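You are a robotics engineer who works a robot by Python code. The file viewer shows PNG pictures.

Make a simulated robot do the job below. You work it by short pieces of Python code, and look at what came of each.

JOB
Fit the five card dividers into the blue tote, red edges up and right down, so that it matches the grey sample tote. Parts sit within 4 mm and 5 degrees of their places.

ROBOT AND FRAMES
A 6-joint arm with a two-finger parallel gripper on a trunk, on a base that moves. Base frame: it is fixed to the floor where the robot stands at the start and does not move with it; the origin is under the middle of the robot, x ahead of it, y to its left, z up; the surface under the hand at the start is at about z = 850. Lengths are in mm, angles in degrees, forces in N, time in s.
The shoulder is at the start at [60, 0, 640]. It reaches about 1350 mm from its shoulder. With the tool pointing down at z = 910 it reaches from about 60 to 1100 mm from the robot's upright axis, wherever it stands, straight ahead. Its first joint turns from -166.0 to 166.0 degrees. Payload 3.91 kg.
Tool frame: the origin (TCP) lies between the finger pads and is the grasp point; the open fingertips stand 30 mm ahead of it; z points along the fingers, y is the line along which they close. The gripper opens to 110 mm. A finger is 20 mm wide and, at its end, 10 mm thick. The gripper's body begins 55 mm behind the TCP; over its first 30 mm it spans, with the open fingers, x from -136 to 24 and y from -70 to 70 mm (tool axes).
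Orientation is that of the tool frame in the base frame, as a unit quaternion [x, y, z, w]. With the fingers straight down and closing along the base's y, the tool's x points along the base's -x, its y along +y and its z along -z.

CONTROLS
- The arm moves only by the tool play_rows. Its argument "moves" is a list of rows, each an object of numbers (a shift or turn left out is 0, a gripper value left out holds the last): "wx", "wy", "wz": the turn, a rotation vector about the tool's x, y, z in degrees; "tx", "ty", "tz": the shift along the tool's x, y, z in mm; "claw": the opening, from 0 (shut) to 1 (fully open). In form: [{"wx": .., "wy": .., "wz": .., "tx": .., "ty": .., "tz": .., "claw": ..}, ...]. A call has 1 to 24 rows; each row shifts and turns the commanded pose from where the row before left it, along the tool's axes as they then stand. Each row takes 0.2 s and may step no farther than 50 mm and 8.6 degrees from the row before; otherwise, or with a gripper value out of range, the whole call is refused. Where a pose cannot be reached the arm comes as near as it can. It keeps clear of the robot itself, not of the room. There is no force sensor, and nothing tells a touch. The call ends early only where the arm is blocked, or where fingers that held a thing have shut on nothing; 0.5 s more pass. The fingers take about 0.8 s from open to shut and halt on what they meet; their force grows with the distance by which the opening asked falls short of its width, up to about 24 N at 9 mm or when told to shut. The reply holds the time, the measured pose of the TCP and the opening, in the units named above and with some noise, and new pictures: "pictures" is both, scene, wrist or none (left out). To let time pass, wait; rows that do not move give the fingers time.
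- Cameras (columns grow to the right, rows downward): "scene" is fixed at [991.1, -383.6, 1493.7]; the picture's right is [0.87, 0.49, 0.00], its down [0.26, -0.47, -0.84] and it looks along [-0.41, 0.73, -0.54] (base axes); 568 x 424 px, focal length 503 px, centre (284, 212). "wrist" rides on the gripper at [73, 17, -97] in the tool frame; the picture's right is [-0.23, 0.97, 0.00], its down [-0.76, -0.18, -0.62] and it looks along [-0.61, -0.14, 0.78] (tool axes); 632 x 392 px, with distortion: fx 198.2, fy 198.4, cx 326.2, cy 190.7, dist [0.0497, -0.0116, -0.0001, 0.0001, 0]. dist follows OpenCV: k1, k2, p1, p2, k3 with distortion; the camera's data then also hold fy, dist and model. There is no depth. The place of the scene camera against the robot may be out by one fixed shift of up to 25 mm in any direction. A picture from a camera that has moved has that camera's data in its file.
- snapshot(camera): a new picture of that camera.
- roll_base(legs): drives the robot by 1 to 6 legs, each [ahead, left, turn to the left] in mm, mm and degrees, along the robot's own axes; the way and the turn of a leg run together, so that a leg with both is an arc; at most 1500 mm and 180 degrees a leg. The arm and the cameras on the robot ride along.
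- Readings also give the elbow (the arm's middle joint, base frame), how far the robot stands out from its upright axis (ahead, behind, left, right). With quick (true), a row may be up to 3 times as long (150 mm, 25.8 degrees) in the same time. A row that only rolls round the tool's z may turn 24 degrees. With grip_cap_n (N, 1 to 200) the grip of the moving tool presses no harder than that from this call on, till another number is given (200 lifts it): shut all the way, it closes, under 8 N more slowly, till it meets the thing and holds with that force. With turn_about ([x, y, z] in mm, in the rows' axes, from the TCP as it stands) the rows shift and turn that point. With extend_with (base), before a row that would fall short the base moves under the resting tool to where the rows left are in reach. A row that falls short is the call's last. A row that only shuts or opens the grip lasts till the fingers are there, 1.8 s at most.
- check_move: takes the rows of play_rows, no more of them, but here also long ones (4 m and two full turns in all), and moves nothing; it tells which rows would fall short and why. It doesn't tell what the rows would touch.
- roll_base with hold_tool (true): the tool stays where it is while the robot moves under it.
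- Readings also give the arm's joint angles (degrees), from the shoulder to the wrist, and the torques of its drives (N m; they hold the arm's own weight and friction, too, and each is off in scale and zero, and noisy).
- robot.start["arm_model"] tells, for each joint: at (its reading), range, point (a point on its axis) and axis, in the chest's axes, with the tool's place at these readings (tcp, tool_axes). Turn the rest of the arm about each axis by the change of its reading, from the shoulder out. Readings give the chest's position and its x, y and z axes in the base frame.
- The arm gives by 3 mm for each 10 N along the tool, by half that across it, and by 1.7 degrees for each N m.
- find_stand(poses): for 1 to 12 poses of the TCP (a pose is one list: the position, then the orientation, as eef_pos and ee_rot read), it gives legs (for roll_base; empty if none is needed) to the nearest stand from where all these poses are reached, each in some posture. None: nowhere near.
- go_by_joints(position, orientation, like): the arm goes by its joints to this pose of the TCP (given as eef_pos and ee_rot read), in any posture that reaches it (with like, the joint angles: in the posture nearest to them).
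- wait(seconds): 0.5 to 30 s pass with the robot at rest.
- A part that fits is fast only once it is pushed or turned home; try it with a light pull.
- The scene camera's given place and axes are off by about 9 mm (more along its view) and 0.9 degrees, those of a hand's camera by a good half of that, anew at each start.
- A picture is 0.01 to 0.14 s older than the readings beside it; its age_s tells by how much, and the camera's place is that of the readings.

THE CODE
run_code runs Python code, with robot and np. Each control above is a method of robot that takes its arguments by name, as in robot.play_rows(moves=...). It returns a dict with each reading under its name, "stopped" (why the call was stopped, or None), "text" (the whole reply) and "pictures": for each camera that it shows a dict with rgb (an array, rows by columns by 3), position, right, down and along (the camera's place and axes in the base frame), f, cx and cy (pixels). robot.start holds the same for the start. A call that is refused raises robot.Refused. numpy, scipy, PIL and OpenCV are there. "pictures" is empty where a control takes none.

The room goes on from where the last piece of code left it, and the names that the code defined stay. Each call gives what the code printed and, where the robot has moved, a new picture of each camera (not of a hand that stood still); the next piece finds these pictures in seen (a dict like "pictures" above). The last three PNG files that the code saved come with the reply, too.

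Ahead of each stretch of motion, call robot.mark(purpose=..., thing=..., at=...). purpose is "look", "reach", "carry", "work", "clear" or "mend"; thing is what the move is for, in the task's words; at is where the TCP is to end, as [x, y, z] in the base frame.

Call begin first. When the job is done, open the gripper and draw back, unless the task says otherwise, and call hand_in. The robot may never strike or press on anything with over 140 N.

Request:
begin()

```text
The code runs in /workdir/runs/start0.
clock: 0.0
eef_pos: [419.6, 420.9, 1135.2]
ee_rot: [0.0, 1.0, 0.0, 0.0]
grip_width: 110.0
joint angles: [-49.5, -3.3, 0.0, 86.8, 0.0, 96.4, 49.6]
joint torques: [2.1, -21.16, 0.36, -21.15, -0.33, 0.31, -0.45]
elbow: [67.8, 8.8, 1234.9]
robot x, y, heading: [-2.7, -1.3, -0.0]
stands out: [558.0, 305.0, 491.0, 305.0]
chest position: [61.2, 0.8, 639.0]
chest axes: [[1.0, 0.0, -0.0021], [0.0, 1.0, -0.0013], [0.0021, 0.0013, 1.0]]
at 0 s; pictures: scene, wrist
```

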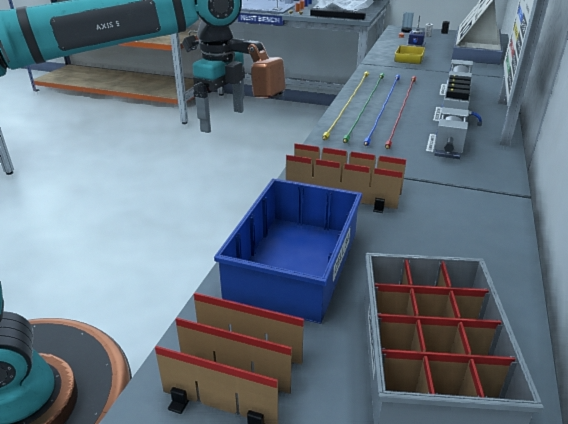

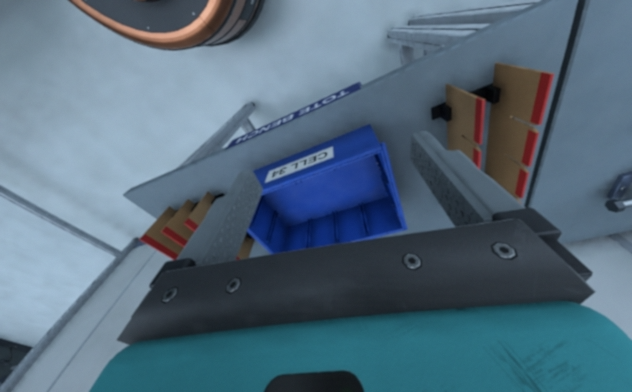

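```python
import cv2, json
from PIL import Image
s=robot.start
for k,v in s.items():
    if k not in('pictures',): print(k, v)
for c,p in s['pictures'].items():
    print(c,{k:v for k,v in p.items() if k!='rgb'})
def up(img,name,box=None,k=3):
    if box: img=img[box[1]:box[3],box[0]:box[2]]
    Image.fromarray(cv2.resize(np.ascontiguousarray(img),None,fx=k,fy=k,interpolation=cv2.INTER_CUBIC)).save(name)
up(s['pictures']['scene']['rgb'],'a.png',k=3)
up(s['pictures']['wrist']['rgb'],'b.png',k=3)
```

```text
stopped None
text clock: 0.0
eef_pos: [419.6, 420.9, 1135.2]
ee_rot: [0.0, 1.0, 0.0, 0.0]
grip_width: 110.0
joint angles: [-49.5, -3.3, 0.0, 86.8, 0.0, 96.4, 49.6]
joint torques: [2.1, -21.16, 0.36, -21.15, -0.33, 0.31, -0.45]
elbow: [67.8, 8.8, 1234.9]
robot x, y, heading: [-2.7, -1.3, -0.0]
stands out: [558.0, 305.0, 491.0, 305.0]
chest position: [61.2, 0.8, 639.0]
chest axes: [[1.0, 0.0, -0.0021], [0.0, 1.0, -0.0013], [0.0021, 0.0013, 1.0]]
clock 0.0
eef_pos [419.6, 420.9, 1135.2]
ee_rot [0.0, 1.0, 0.0, 0.0]
grip_width 110.0
joint angles [-49.5, -3.3, 0.0, 86.8, 0.0, 96.4, 49.6]
joint torques [2.1, -21.16, 0.36, -21.15, -0.33, 0.31, -0.45]
elbow [67.8, 8.8, 1234.9]
robot x, y, heading [-2.7, -1.3, -0.0]
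stands out [558.0, 305.0, 491.0, 305.0]
chest position [61.2, 0.8, 639.0]
chest axes [[1.0, 0.0, -0.0021], [0.0, 1.0, -0.0013], [0.0021, 0.0013, 1.0]]
arm_model {'at': [-49.54, -3.32, 0.0, 86.83, 0.01, 96.36, 49.56], 'range': [[-164.0, 164.0], [-84.0, 118.0], [0.0, 0.0], [2.0, 147.0], [-164.0, 164.0], [-115.0, 115.0], [-172.0, 172.0]], 'point': [[-1.0, -0.7, -149.4], [-1.3, -0.9, 0.6], [-8.4, -8.9, 178.2], [5.1, 7.3, 595.2], [114.5, 135.6, 661.3], [354.3, 416.9, 704.3], [354.5, 417.1, 634.3]], 'axis': [[0.0021, 0.0013, -1.0], [-0.7609, 0.6489, -0.0007], [0.0, 0.0, 0.0], [-0.7609, 0.6489, -0.0007], [0.6445, 0.7558, 0.1155], [-0.7609, 0.6489, -0.0006], [0.0035, 0.0033, -1.0]], 'slides': [False, False, False, False, False, False, False], 'tcp': [355.0, 417.6, 499.3], 'tool_axes': [[-1.0, 0.0003, -0.0035], [0.0003, 1.0, 0.0033], [0.0035, 0.0033, -1.0]]}
scene {'position': array([ 991.1, -383.6, 1493.7]), 'right': array([0.8721, 0.4893, 0.    ]), 'down': array([ 0.2642, -0.4709, -0.8417]), 'along': array([-0.4118,  0.734 , -0.54  ]), 'f': 503.3, 'cx': 284.0, 'cy': 212.0, 'age_s': 0.02}
wrist {'position': array([ 347.3,  434.8, 1232.8]), 'right': array([ 2.274e-01,  9.738e-01, -3.000e-04]), 'down': array([ 0.7622, -0.1778,  0.6225]), 'along': array([ 0.6061, -0.1418, -0.7826]), 'f': 198.2, 'cx': 326.2, 'cy': 190.7, 'fy': 198.4, 'dist': array([ 0.0497, -0.0116, -0.0001,  0.0001,  0.    ]), 'model': 'radial', 'age_s': 0.043}
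at 0 s; pictures: a.png, b.png
```

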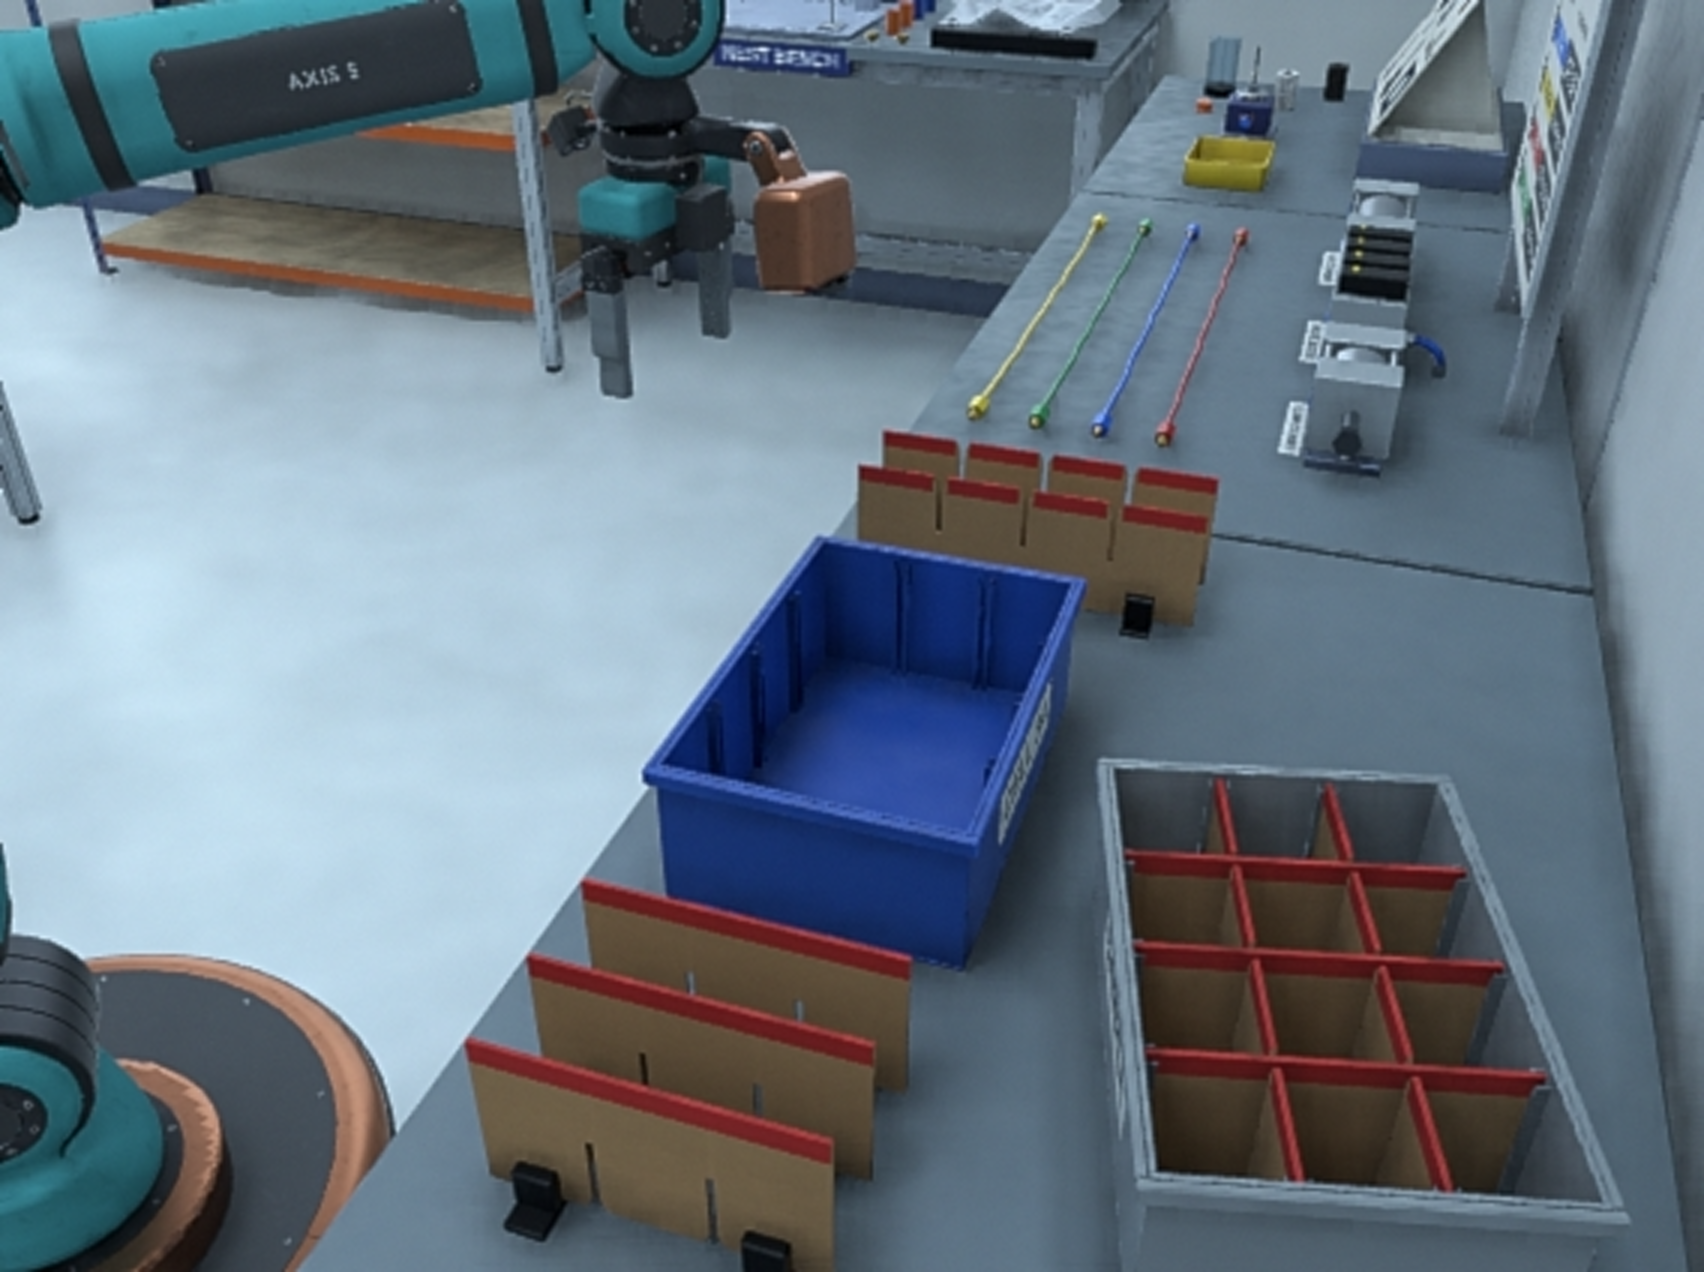

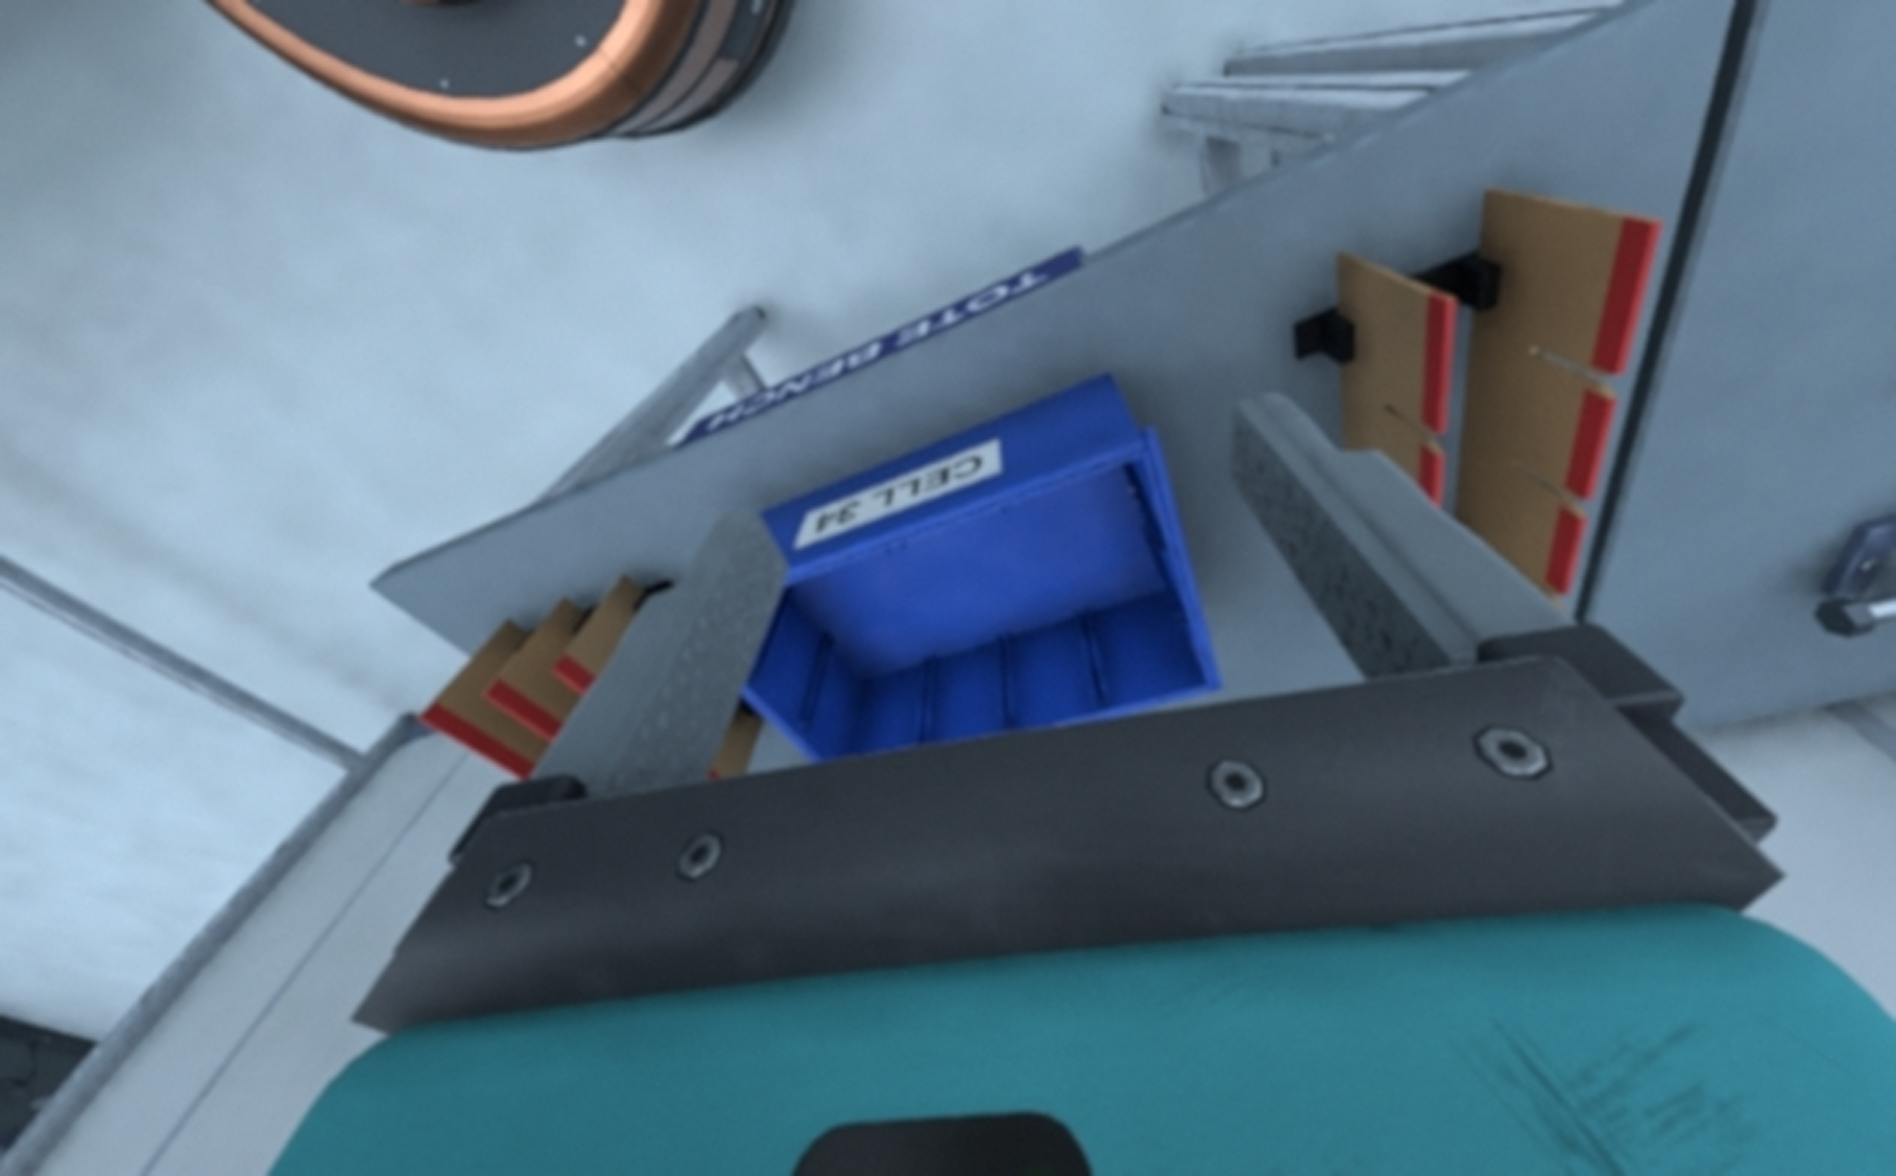

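```python
def snap(cam,n=6):
    ims=[];
    for i in range(n):
        r=robot.snapshot(camera=cam); p=r['pictures'][cam]; ims.append(p['rgb'].astype(np.float32))
    p=dict(p); p['all']=ims; p['avg']=np.mean(ims,0); p['rgb']=np.clip(p['avg']+.5,0,255).astype(np.uint8)
    p['r']={k:v for k,v in r.items() if k!='pictures'}
    return p
S0=snap('scene',8); W0=snap('wrist',8)
print(S0['r']); print({k:v for k,v in W0.items() if k not in('rgb','all','avg')})
print(np.std(S0['all'],0).mean(), np.std(W0['all'],0).mean())
up(S0['rgb'],'a.png',(200,165,380,335),8)
up(S0['rgb'],'b.png',(275,130,415,225),10)
up(S0['rgb'],'c.png',(145,280,315,424),8)
```

```text
{'stopped': None, 'text': 'taken', 'taken': ''}
{'position': array([ 347.3,  434.8, 1232.8]), 'right': array([ 2.274e-01,  9.738e-01, -3.000e-04]), 'down': array([ 0.7622, -0.1778,  0.6225]), 'along': array([ 0.6061, -0.1418, -0.7826]), 'f': 198.2, 'cx': 326.2, 'cy': 190.7, 'fy': 198.4, 'dist': array([ 0.0497, -0.0116, -0.0001,  0.0001,  0.    ]), 'model': 'radial', 'age_s': 0.043, 'r': {'stopped': None, 'text': 'taken', 'taken': ''}}
0.70540714 5.087054
at 0 s; pictures: a.png, b.png, c.png
```

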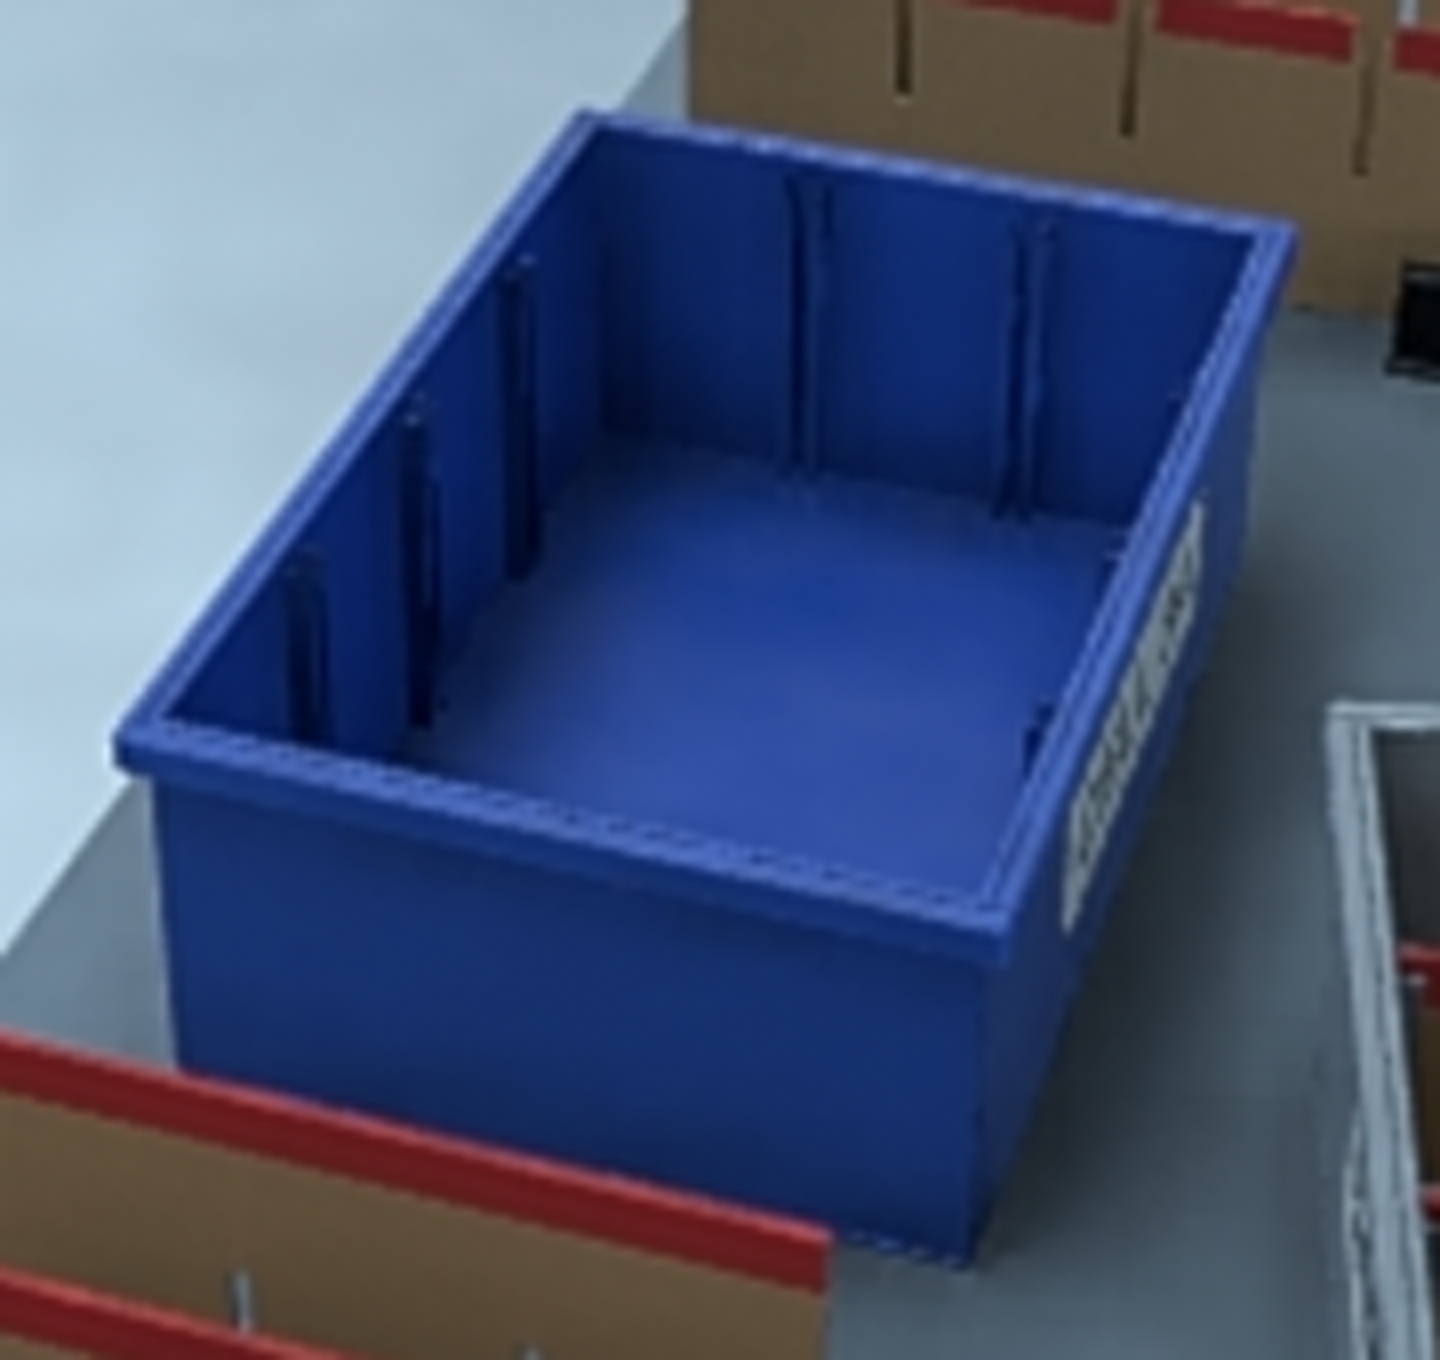

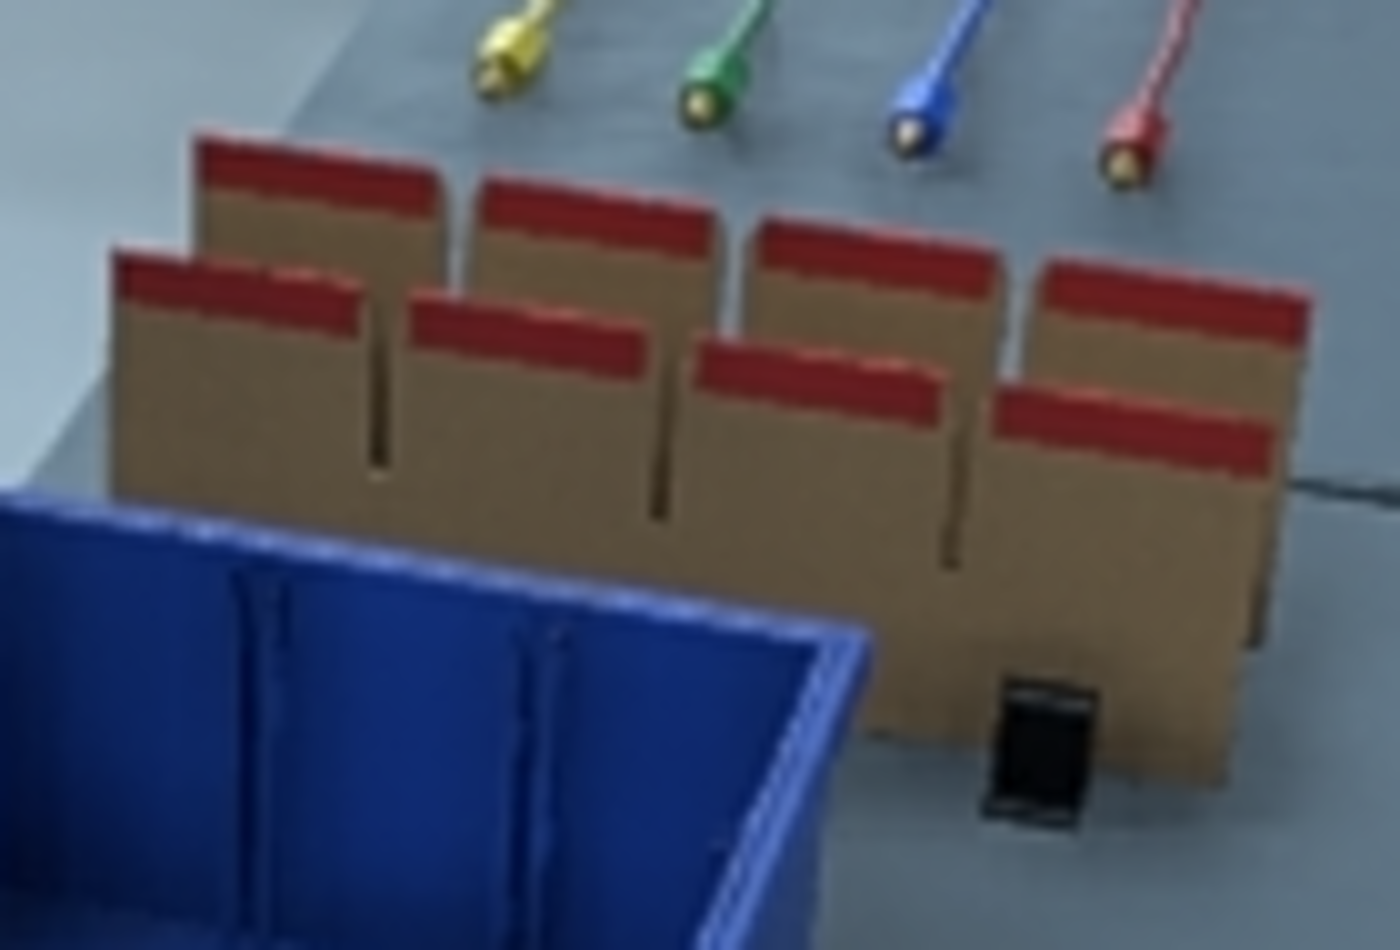

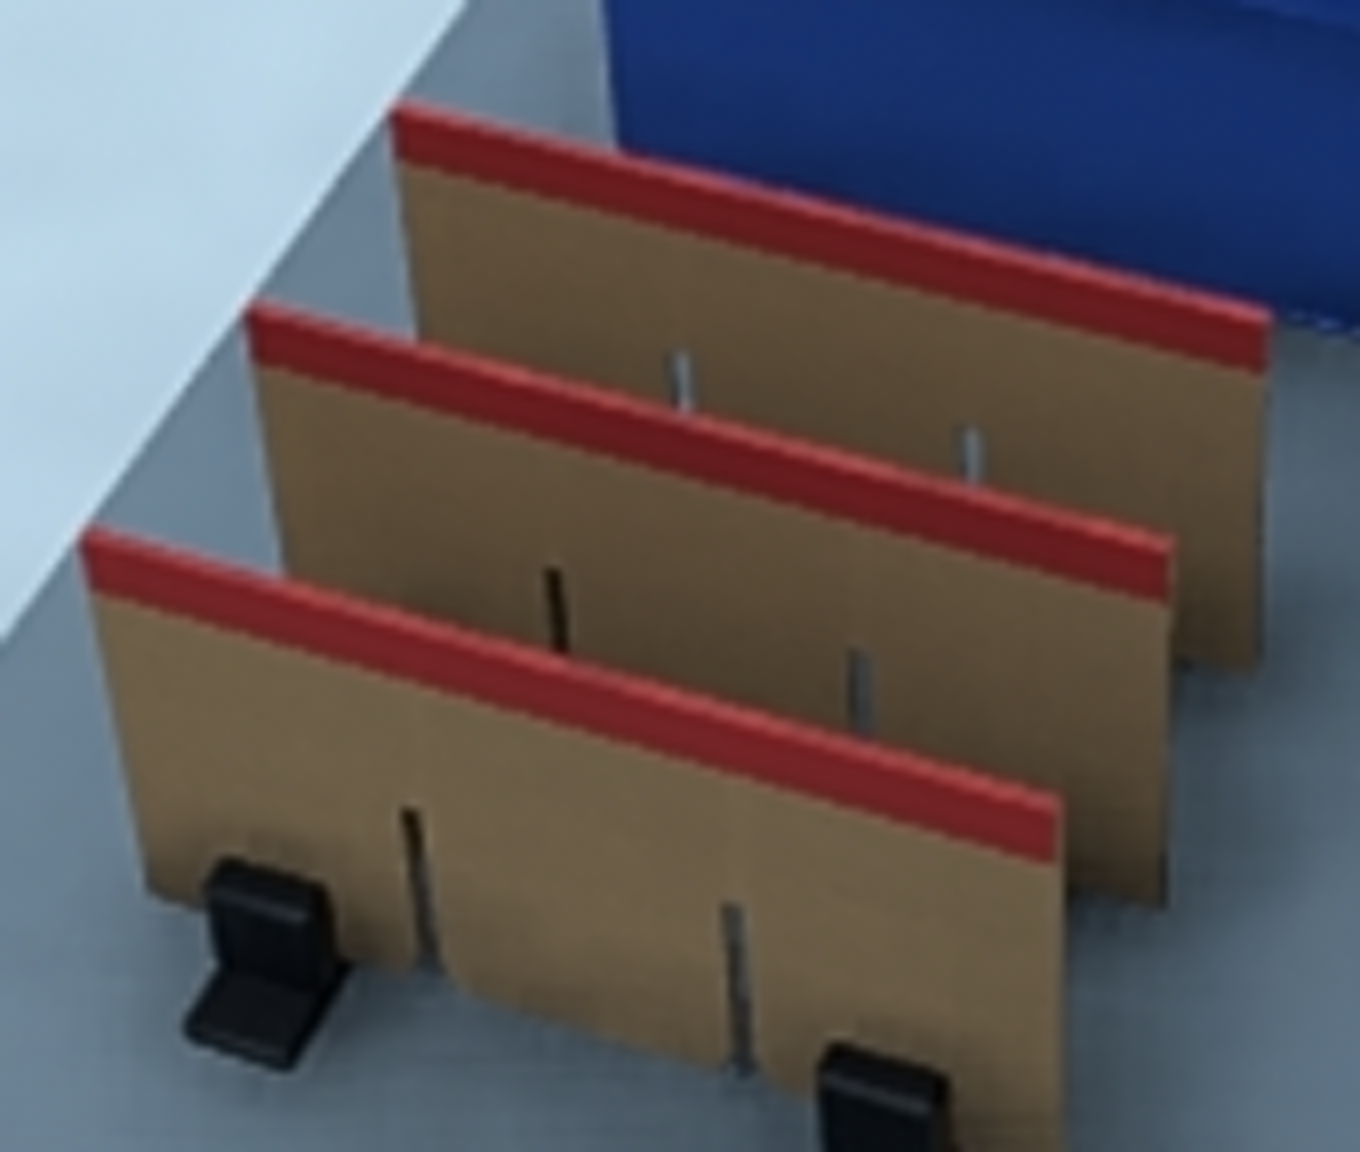

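```python
up(S0['rgb'],'a.png',(355,245,555,424),7)
up(W0['rgb'],'b.png',(220,100,430,270),7)
up(W0['rgb'],'c.png',(410,50,570,220),8)
print([im.mean() for im in W0['all']])
```

```text
[np.float32(112.36774), np.float32(106.4907), np.float32(104.19045), np.float32(102.524475), np.float32(108.63687), np.float32(114.78083), np.float32(98.506584), np.float32(110.25581)]
at 0 s; pictures: a.png, b.png, c.png
```

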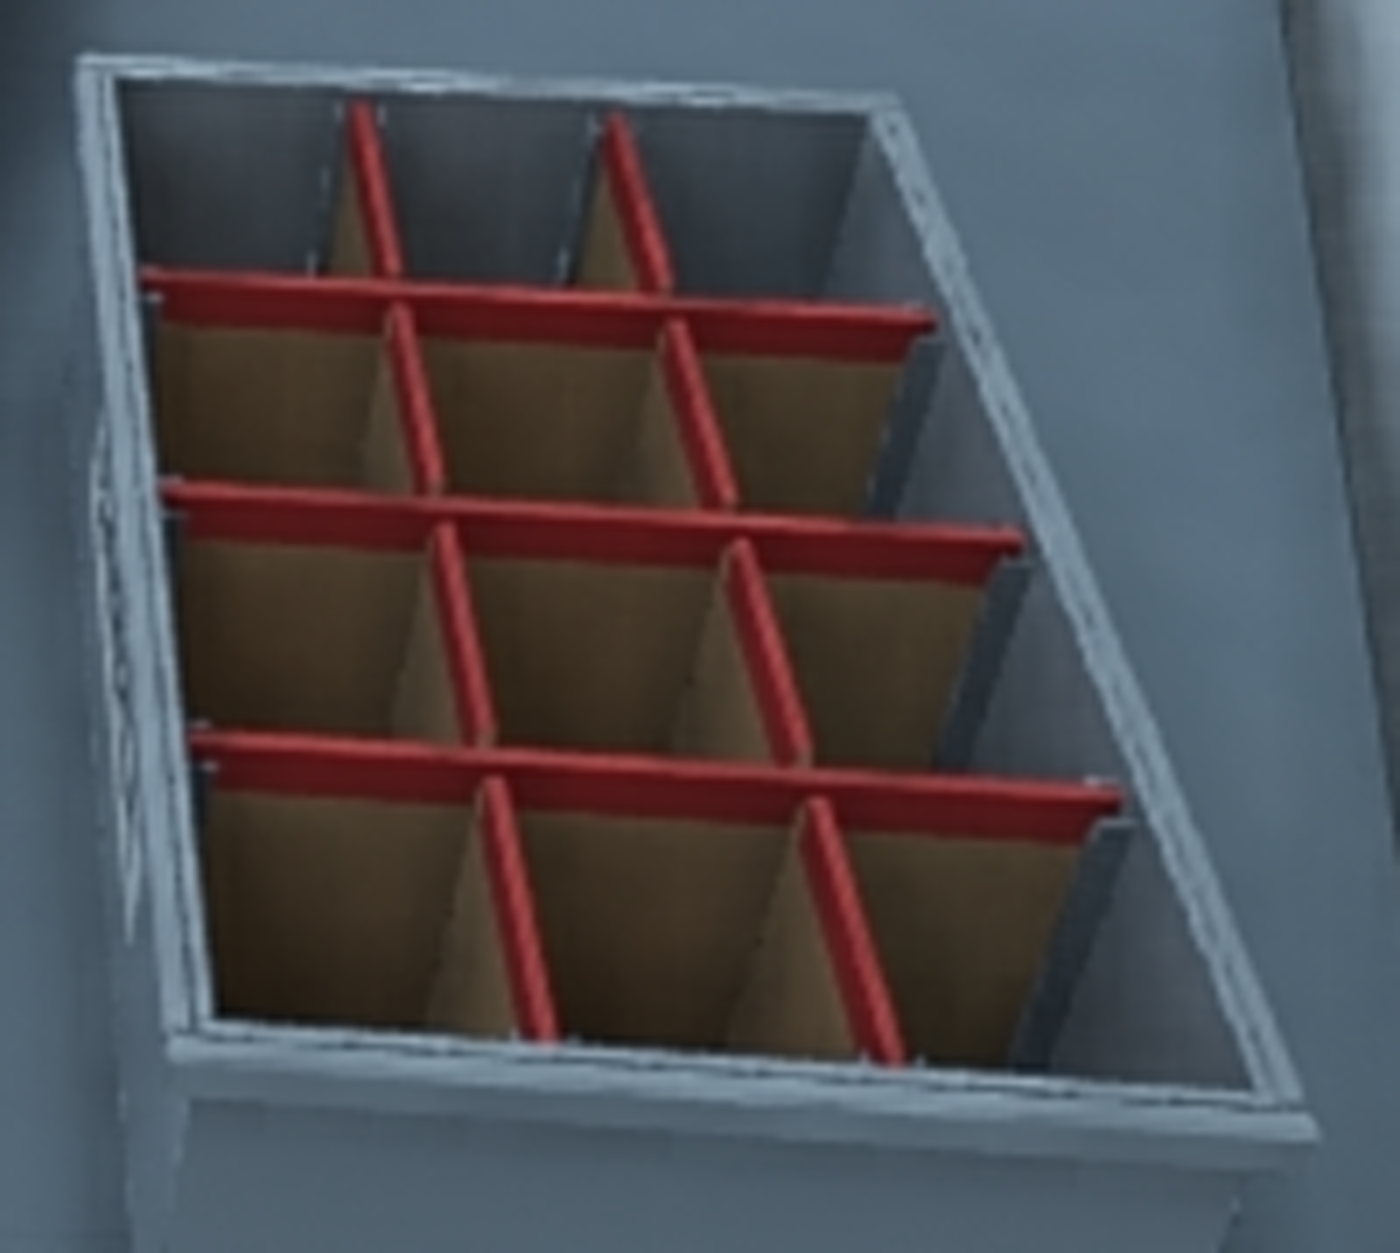

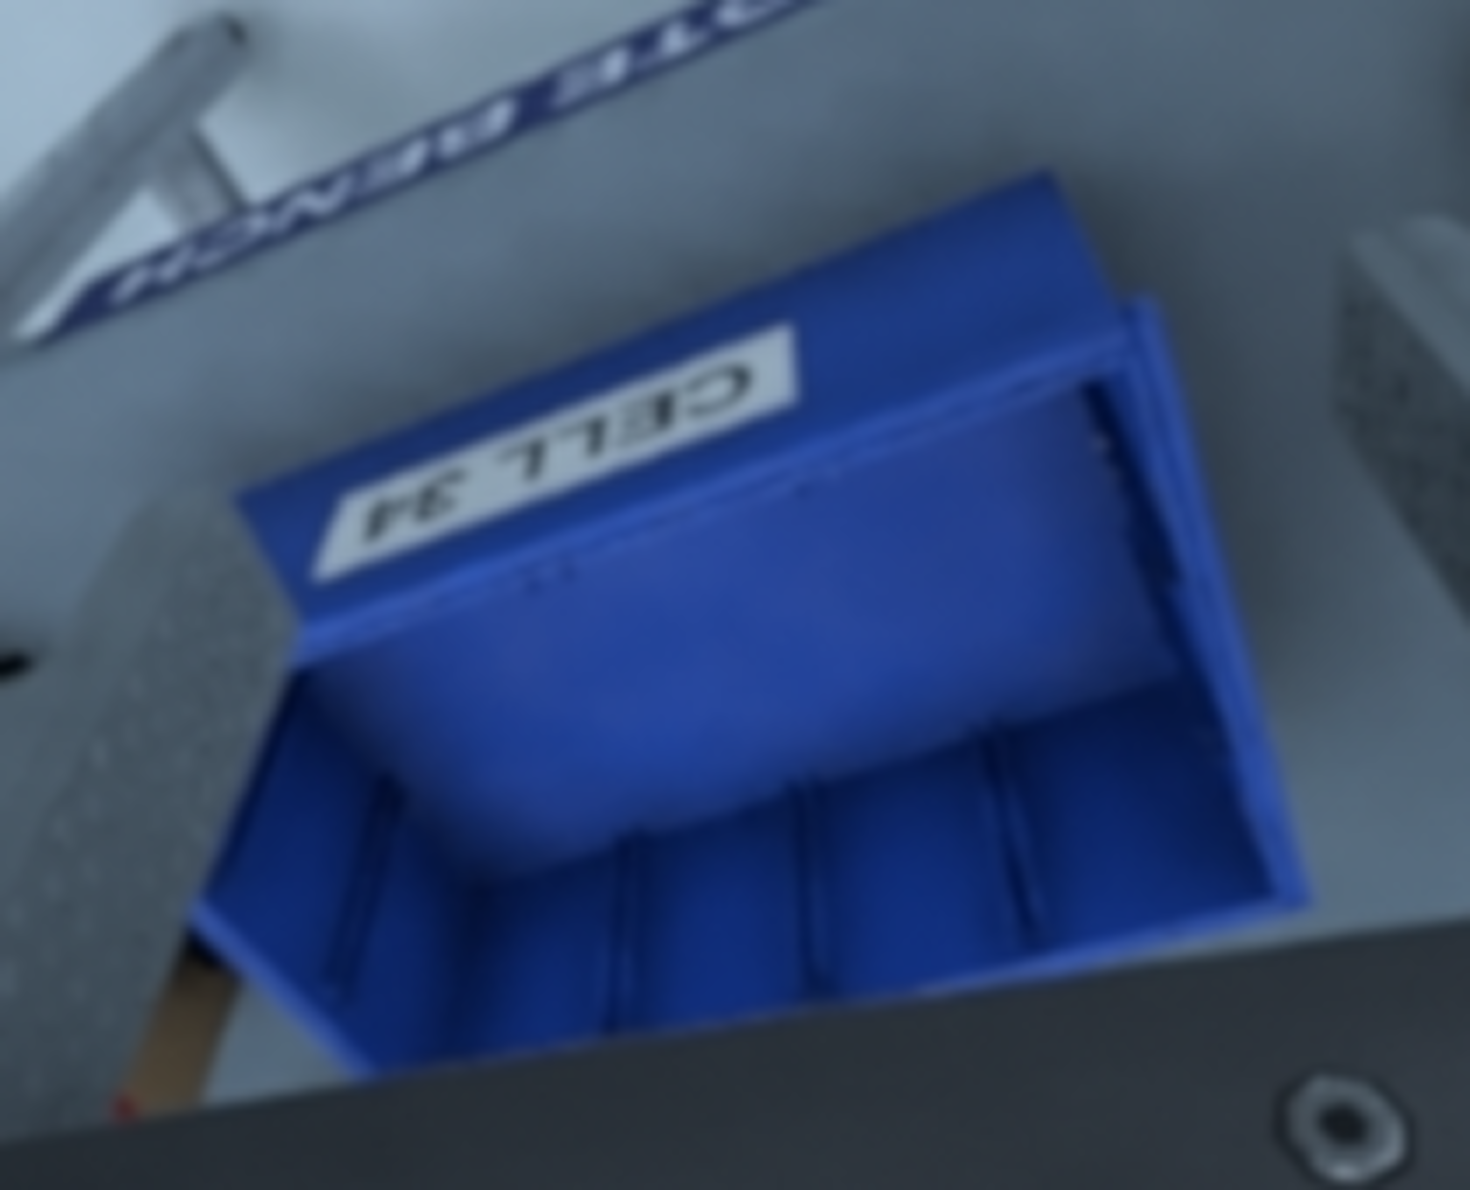

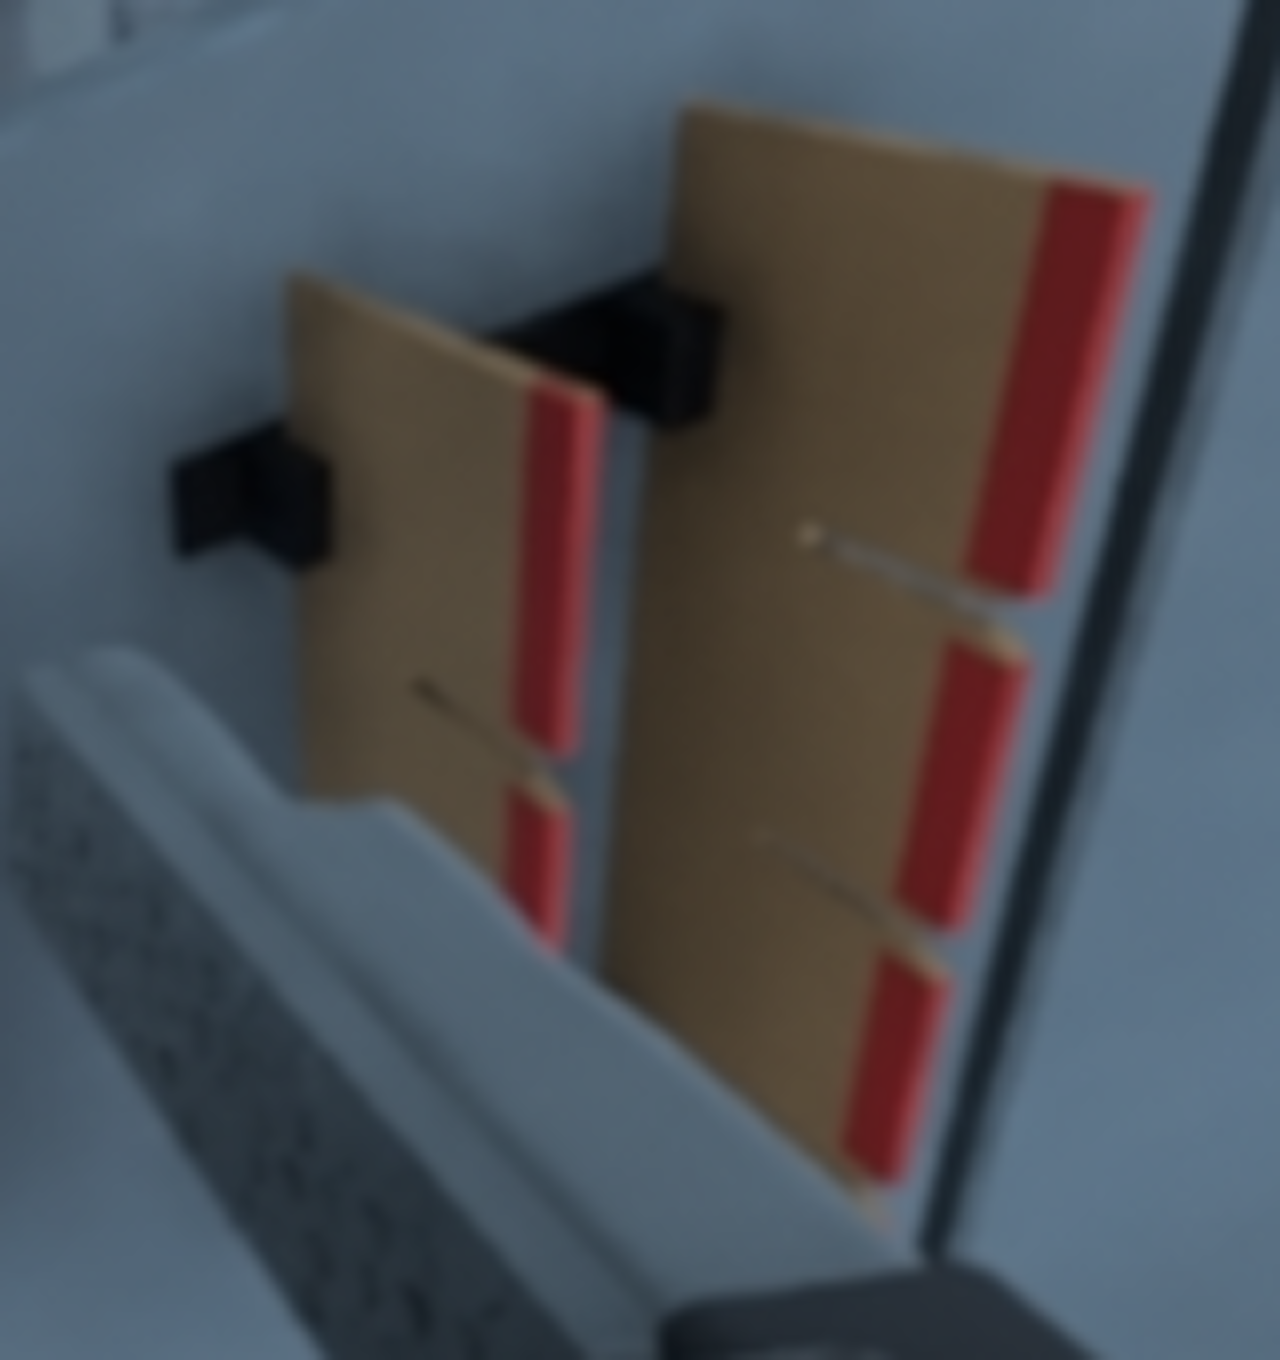

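```python
from scipy.spatial.transform import Rotation as Rot
from scipy.optimize import least_squares
np.set_printoptions(precision=2,suppress=True,linewidth=160)
def camR(p):
    R=np.array([p['right'],p['down'],p['along']],float).T
    u,_,vt=np.linalg.svd(R); return u@vt
def ray(p,uv,R=None):
    if R is None: R=camR(p)
    x=(uv[0]-p['cx'])/p['f']; y=(uv[1]-p['cy'])/p.get('fy',p['f'])
    if 'dist' in p:
        x,y=cv2.undistortPointsIter(np.array([[[x,y]]],float),np.eye(3),np.array(p['dist'],float),None,None,(3,100,1e-9))[0,0]
    d=R@np.array([x,y,1.]); return d/np.linalg.norm(d)
def onz(p,uv,z):
    d=ray(p,uv); o=np.array(p['position']); return o+d*(z-o[2])/d[2]
def tri(obs):
    A=np.zeros((3,3));b=np.zeros(3)
    for p,uv in obs:
        d=ray(p,uv);M=np.eye(3)-np.outer(d,d);A+=M;b+=M@p['position']
    X=np.linalg.solve(A,b)
    return X,[np.linalg.norm(np.cross(X-p['position'],ray(p,uv))) for p,uv in obs]
def c(x0,y0,k): return lambda u,v:(x0+u/k,y0+v/k)
a=c(200,165,8);b=c(275,130,10);d=c(145,280,8);wl=c(410,50,8);wt=c(220,100,7)
print('L1 top',tri([(S0,b(112,248)),(W0,wl(600,398))]))
print('L2 top',tri([(S0,b(195,135)),(W0,wl(1150,190))]))
print('rim FL',tri([(S0,a(583,108)),(W0,wt(1155,298))]))
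print('rim FR',tri([(S0,a(1298,225)),(W0,wt(1313,903))]))
for n,p,uv in [('L1b',W0,wl(290,272)),('L2b',W0,wl(685,103)),('toteb',W0,wt(1052,170)),('toteb NR',S0,a(975,1270)),('L1BR',S0,b(1225,788)),('L2BR',S0,b(1262,648)),('S1BR',S0,d(1260,675)),('S2BR',S0,d(1165,908)),('S3BL',S0,d(148,888))]:
    print(n,onz(p,uv,850))
for z in (960,970,980):
    print(z,[onz(S0,uv,z)[:2] for uv in (a(583,108),a(1298,225),a(1005,918),a(113,735))])
    print(z,[onz(S0,uv,z)[:2] for uv in (b(112,248),b(1277,425),b(195,135),b(1313,292))])
    print(z,[onz(S0,uv,z)[:2] for uv in (d(392,103),d(1272,315),d(247,303),d(1175,542),d(80,530),d(1062,798))])
```

```text
L1 top (array([454.79, 604.55, 951.26]), [np.float64(14.118548492225315), np.float64(14.118548492225397)])
L2 top (array([442.36, 668.99, 954.23]), [np.float64(14.517992252406948), np.float64(14.51799225240694)])
rim FL (array([487.08, 483.57, 947.66]), [np.float64(11.670866033770844), np.float64(11.670866033770865)])
rim FR (array([686.98, 517.63, 953.18]), [np.float64(12.246245973357174), np.float64(12.246245973357132)])
L1b [465.04 616.31 850.  ]
L2b [452.43 686.63 850.  ]
toteb [503.27 485.94 850.  ]
toteb NR [736.46 206.46 850.  ]
L1BR [730.03 636.65 850.  ]
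L2BR [716.89 704.39 850.  ]
S1BR [748.31 109.99 850.  ]
S2BR [758.3   51.88 850.  ]
S3BL [587.19 -38.94 850.  ]
960 [array([496.29, 448.52]), array([690.72, 485.33]), array([742.64, 197.34]), array([549.1 , 157.99])]
960 [array([464.94, 564.94]), array([735.6 , 614.59]), array([452.17, 630.46]), array([722.14, 682.58])]
960 [array([575.89,  67.61]), array([753.15, 100.75]), array([586.49,  10.78]), array([763.62,  44.11]), array([596.75, -46.4 ]), array([773.46, -12.19])]
970 [array([505.56, 432.93]), array([696.35, 469.05]), array([747.29, 186.46]), array([557.39, 147.84])]
970 [array([474.8 , 547.17]), array([740.39, 595.89]), array([462.27, 611.46]), array([727.18, 662.61])]
970 [array([583.67,  59.16]), array([757.61,  91.68]), array([594.07,   3.39]), array([767.88,  36.09]), array([604.14, -52.72]), array([777.54, -19.15])]
980 [array([514.83, 417.34]), array([701.98, 452.77]), array([751.95, 175.57]), array([565.67, 137.69])]
980 [array([484.66, 529.39]), array([745.18, 577.19]), array([472.37, 592.46]), array([732.22, 642.63])]
980 [array([591.45,  50.7 ]), array([762.07,  82.6 ]), array([601.65,  -4.  ]), array([772.14,  28.08]), array([611.53, -59.04]), array([781.62, -26.11])]
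at 0 s; pictures: none, as the robot has not moved
```

```python
def gam(img,g=0.7): return (255*(np.clip(img,0,255)/255.)**g).astype(np.uint8)
up(S0['rgb'],'a.png',(180,50,300,145),12)
up(gam(W0['avg']),'b.png',(130,155,290,285),9)
up(gam(W0['avg']),'c.png',(395,115,555,245),9)
```

```text
at 0 s; pictures: a.png, b.png, c.png
```

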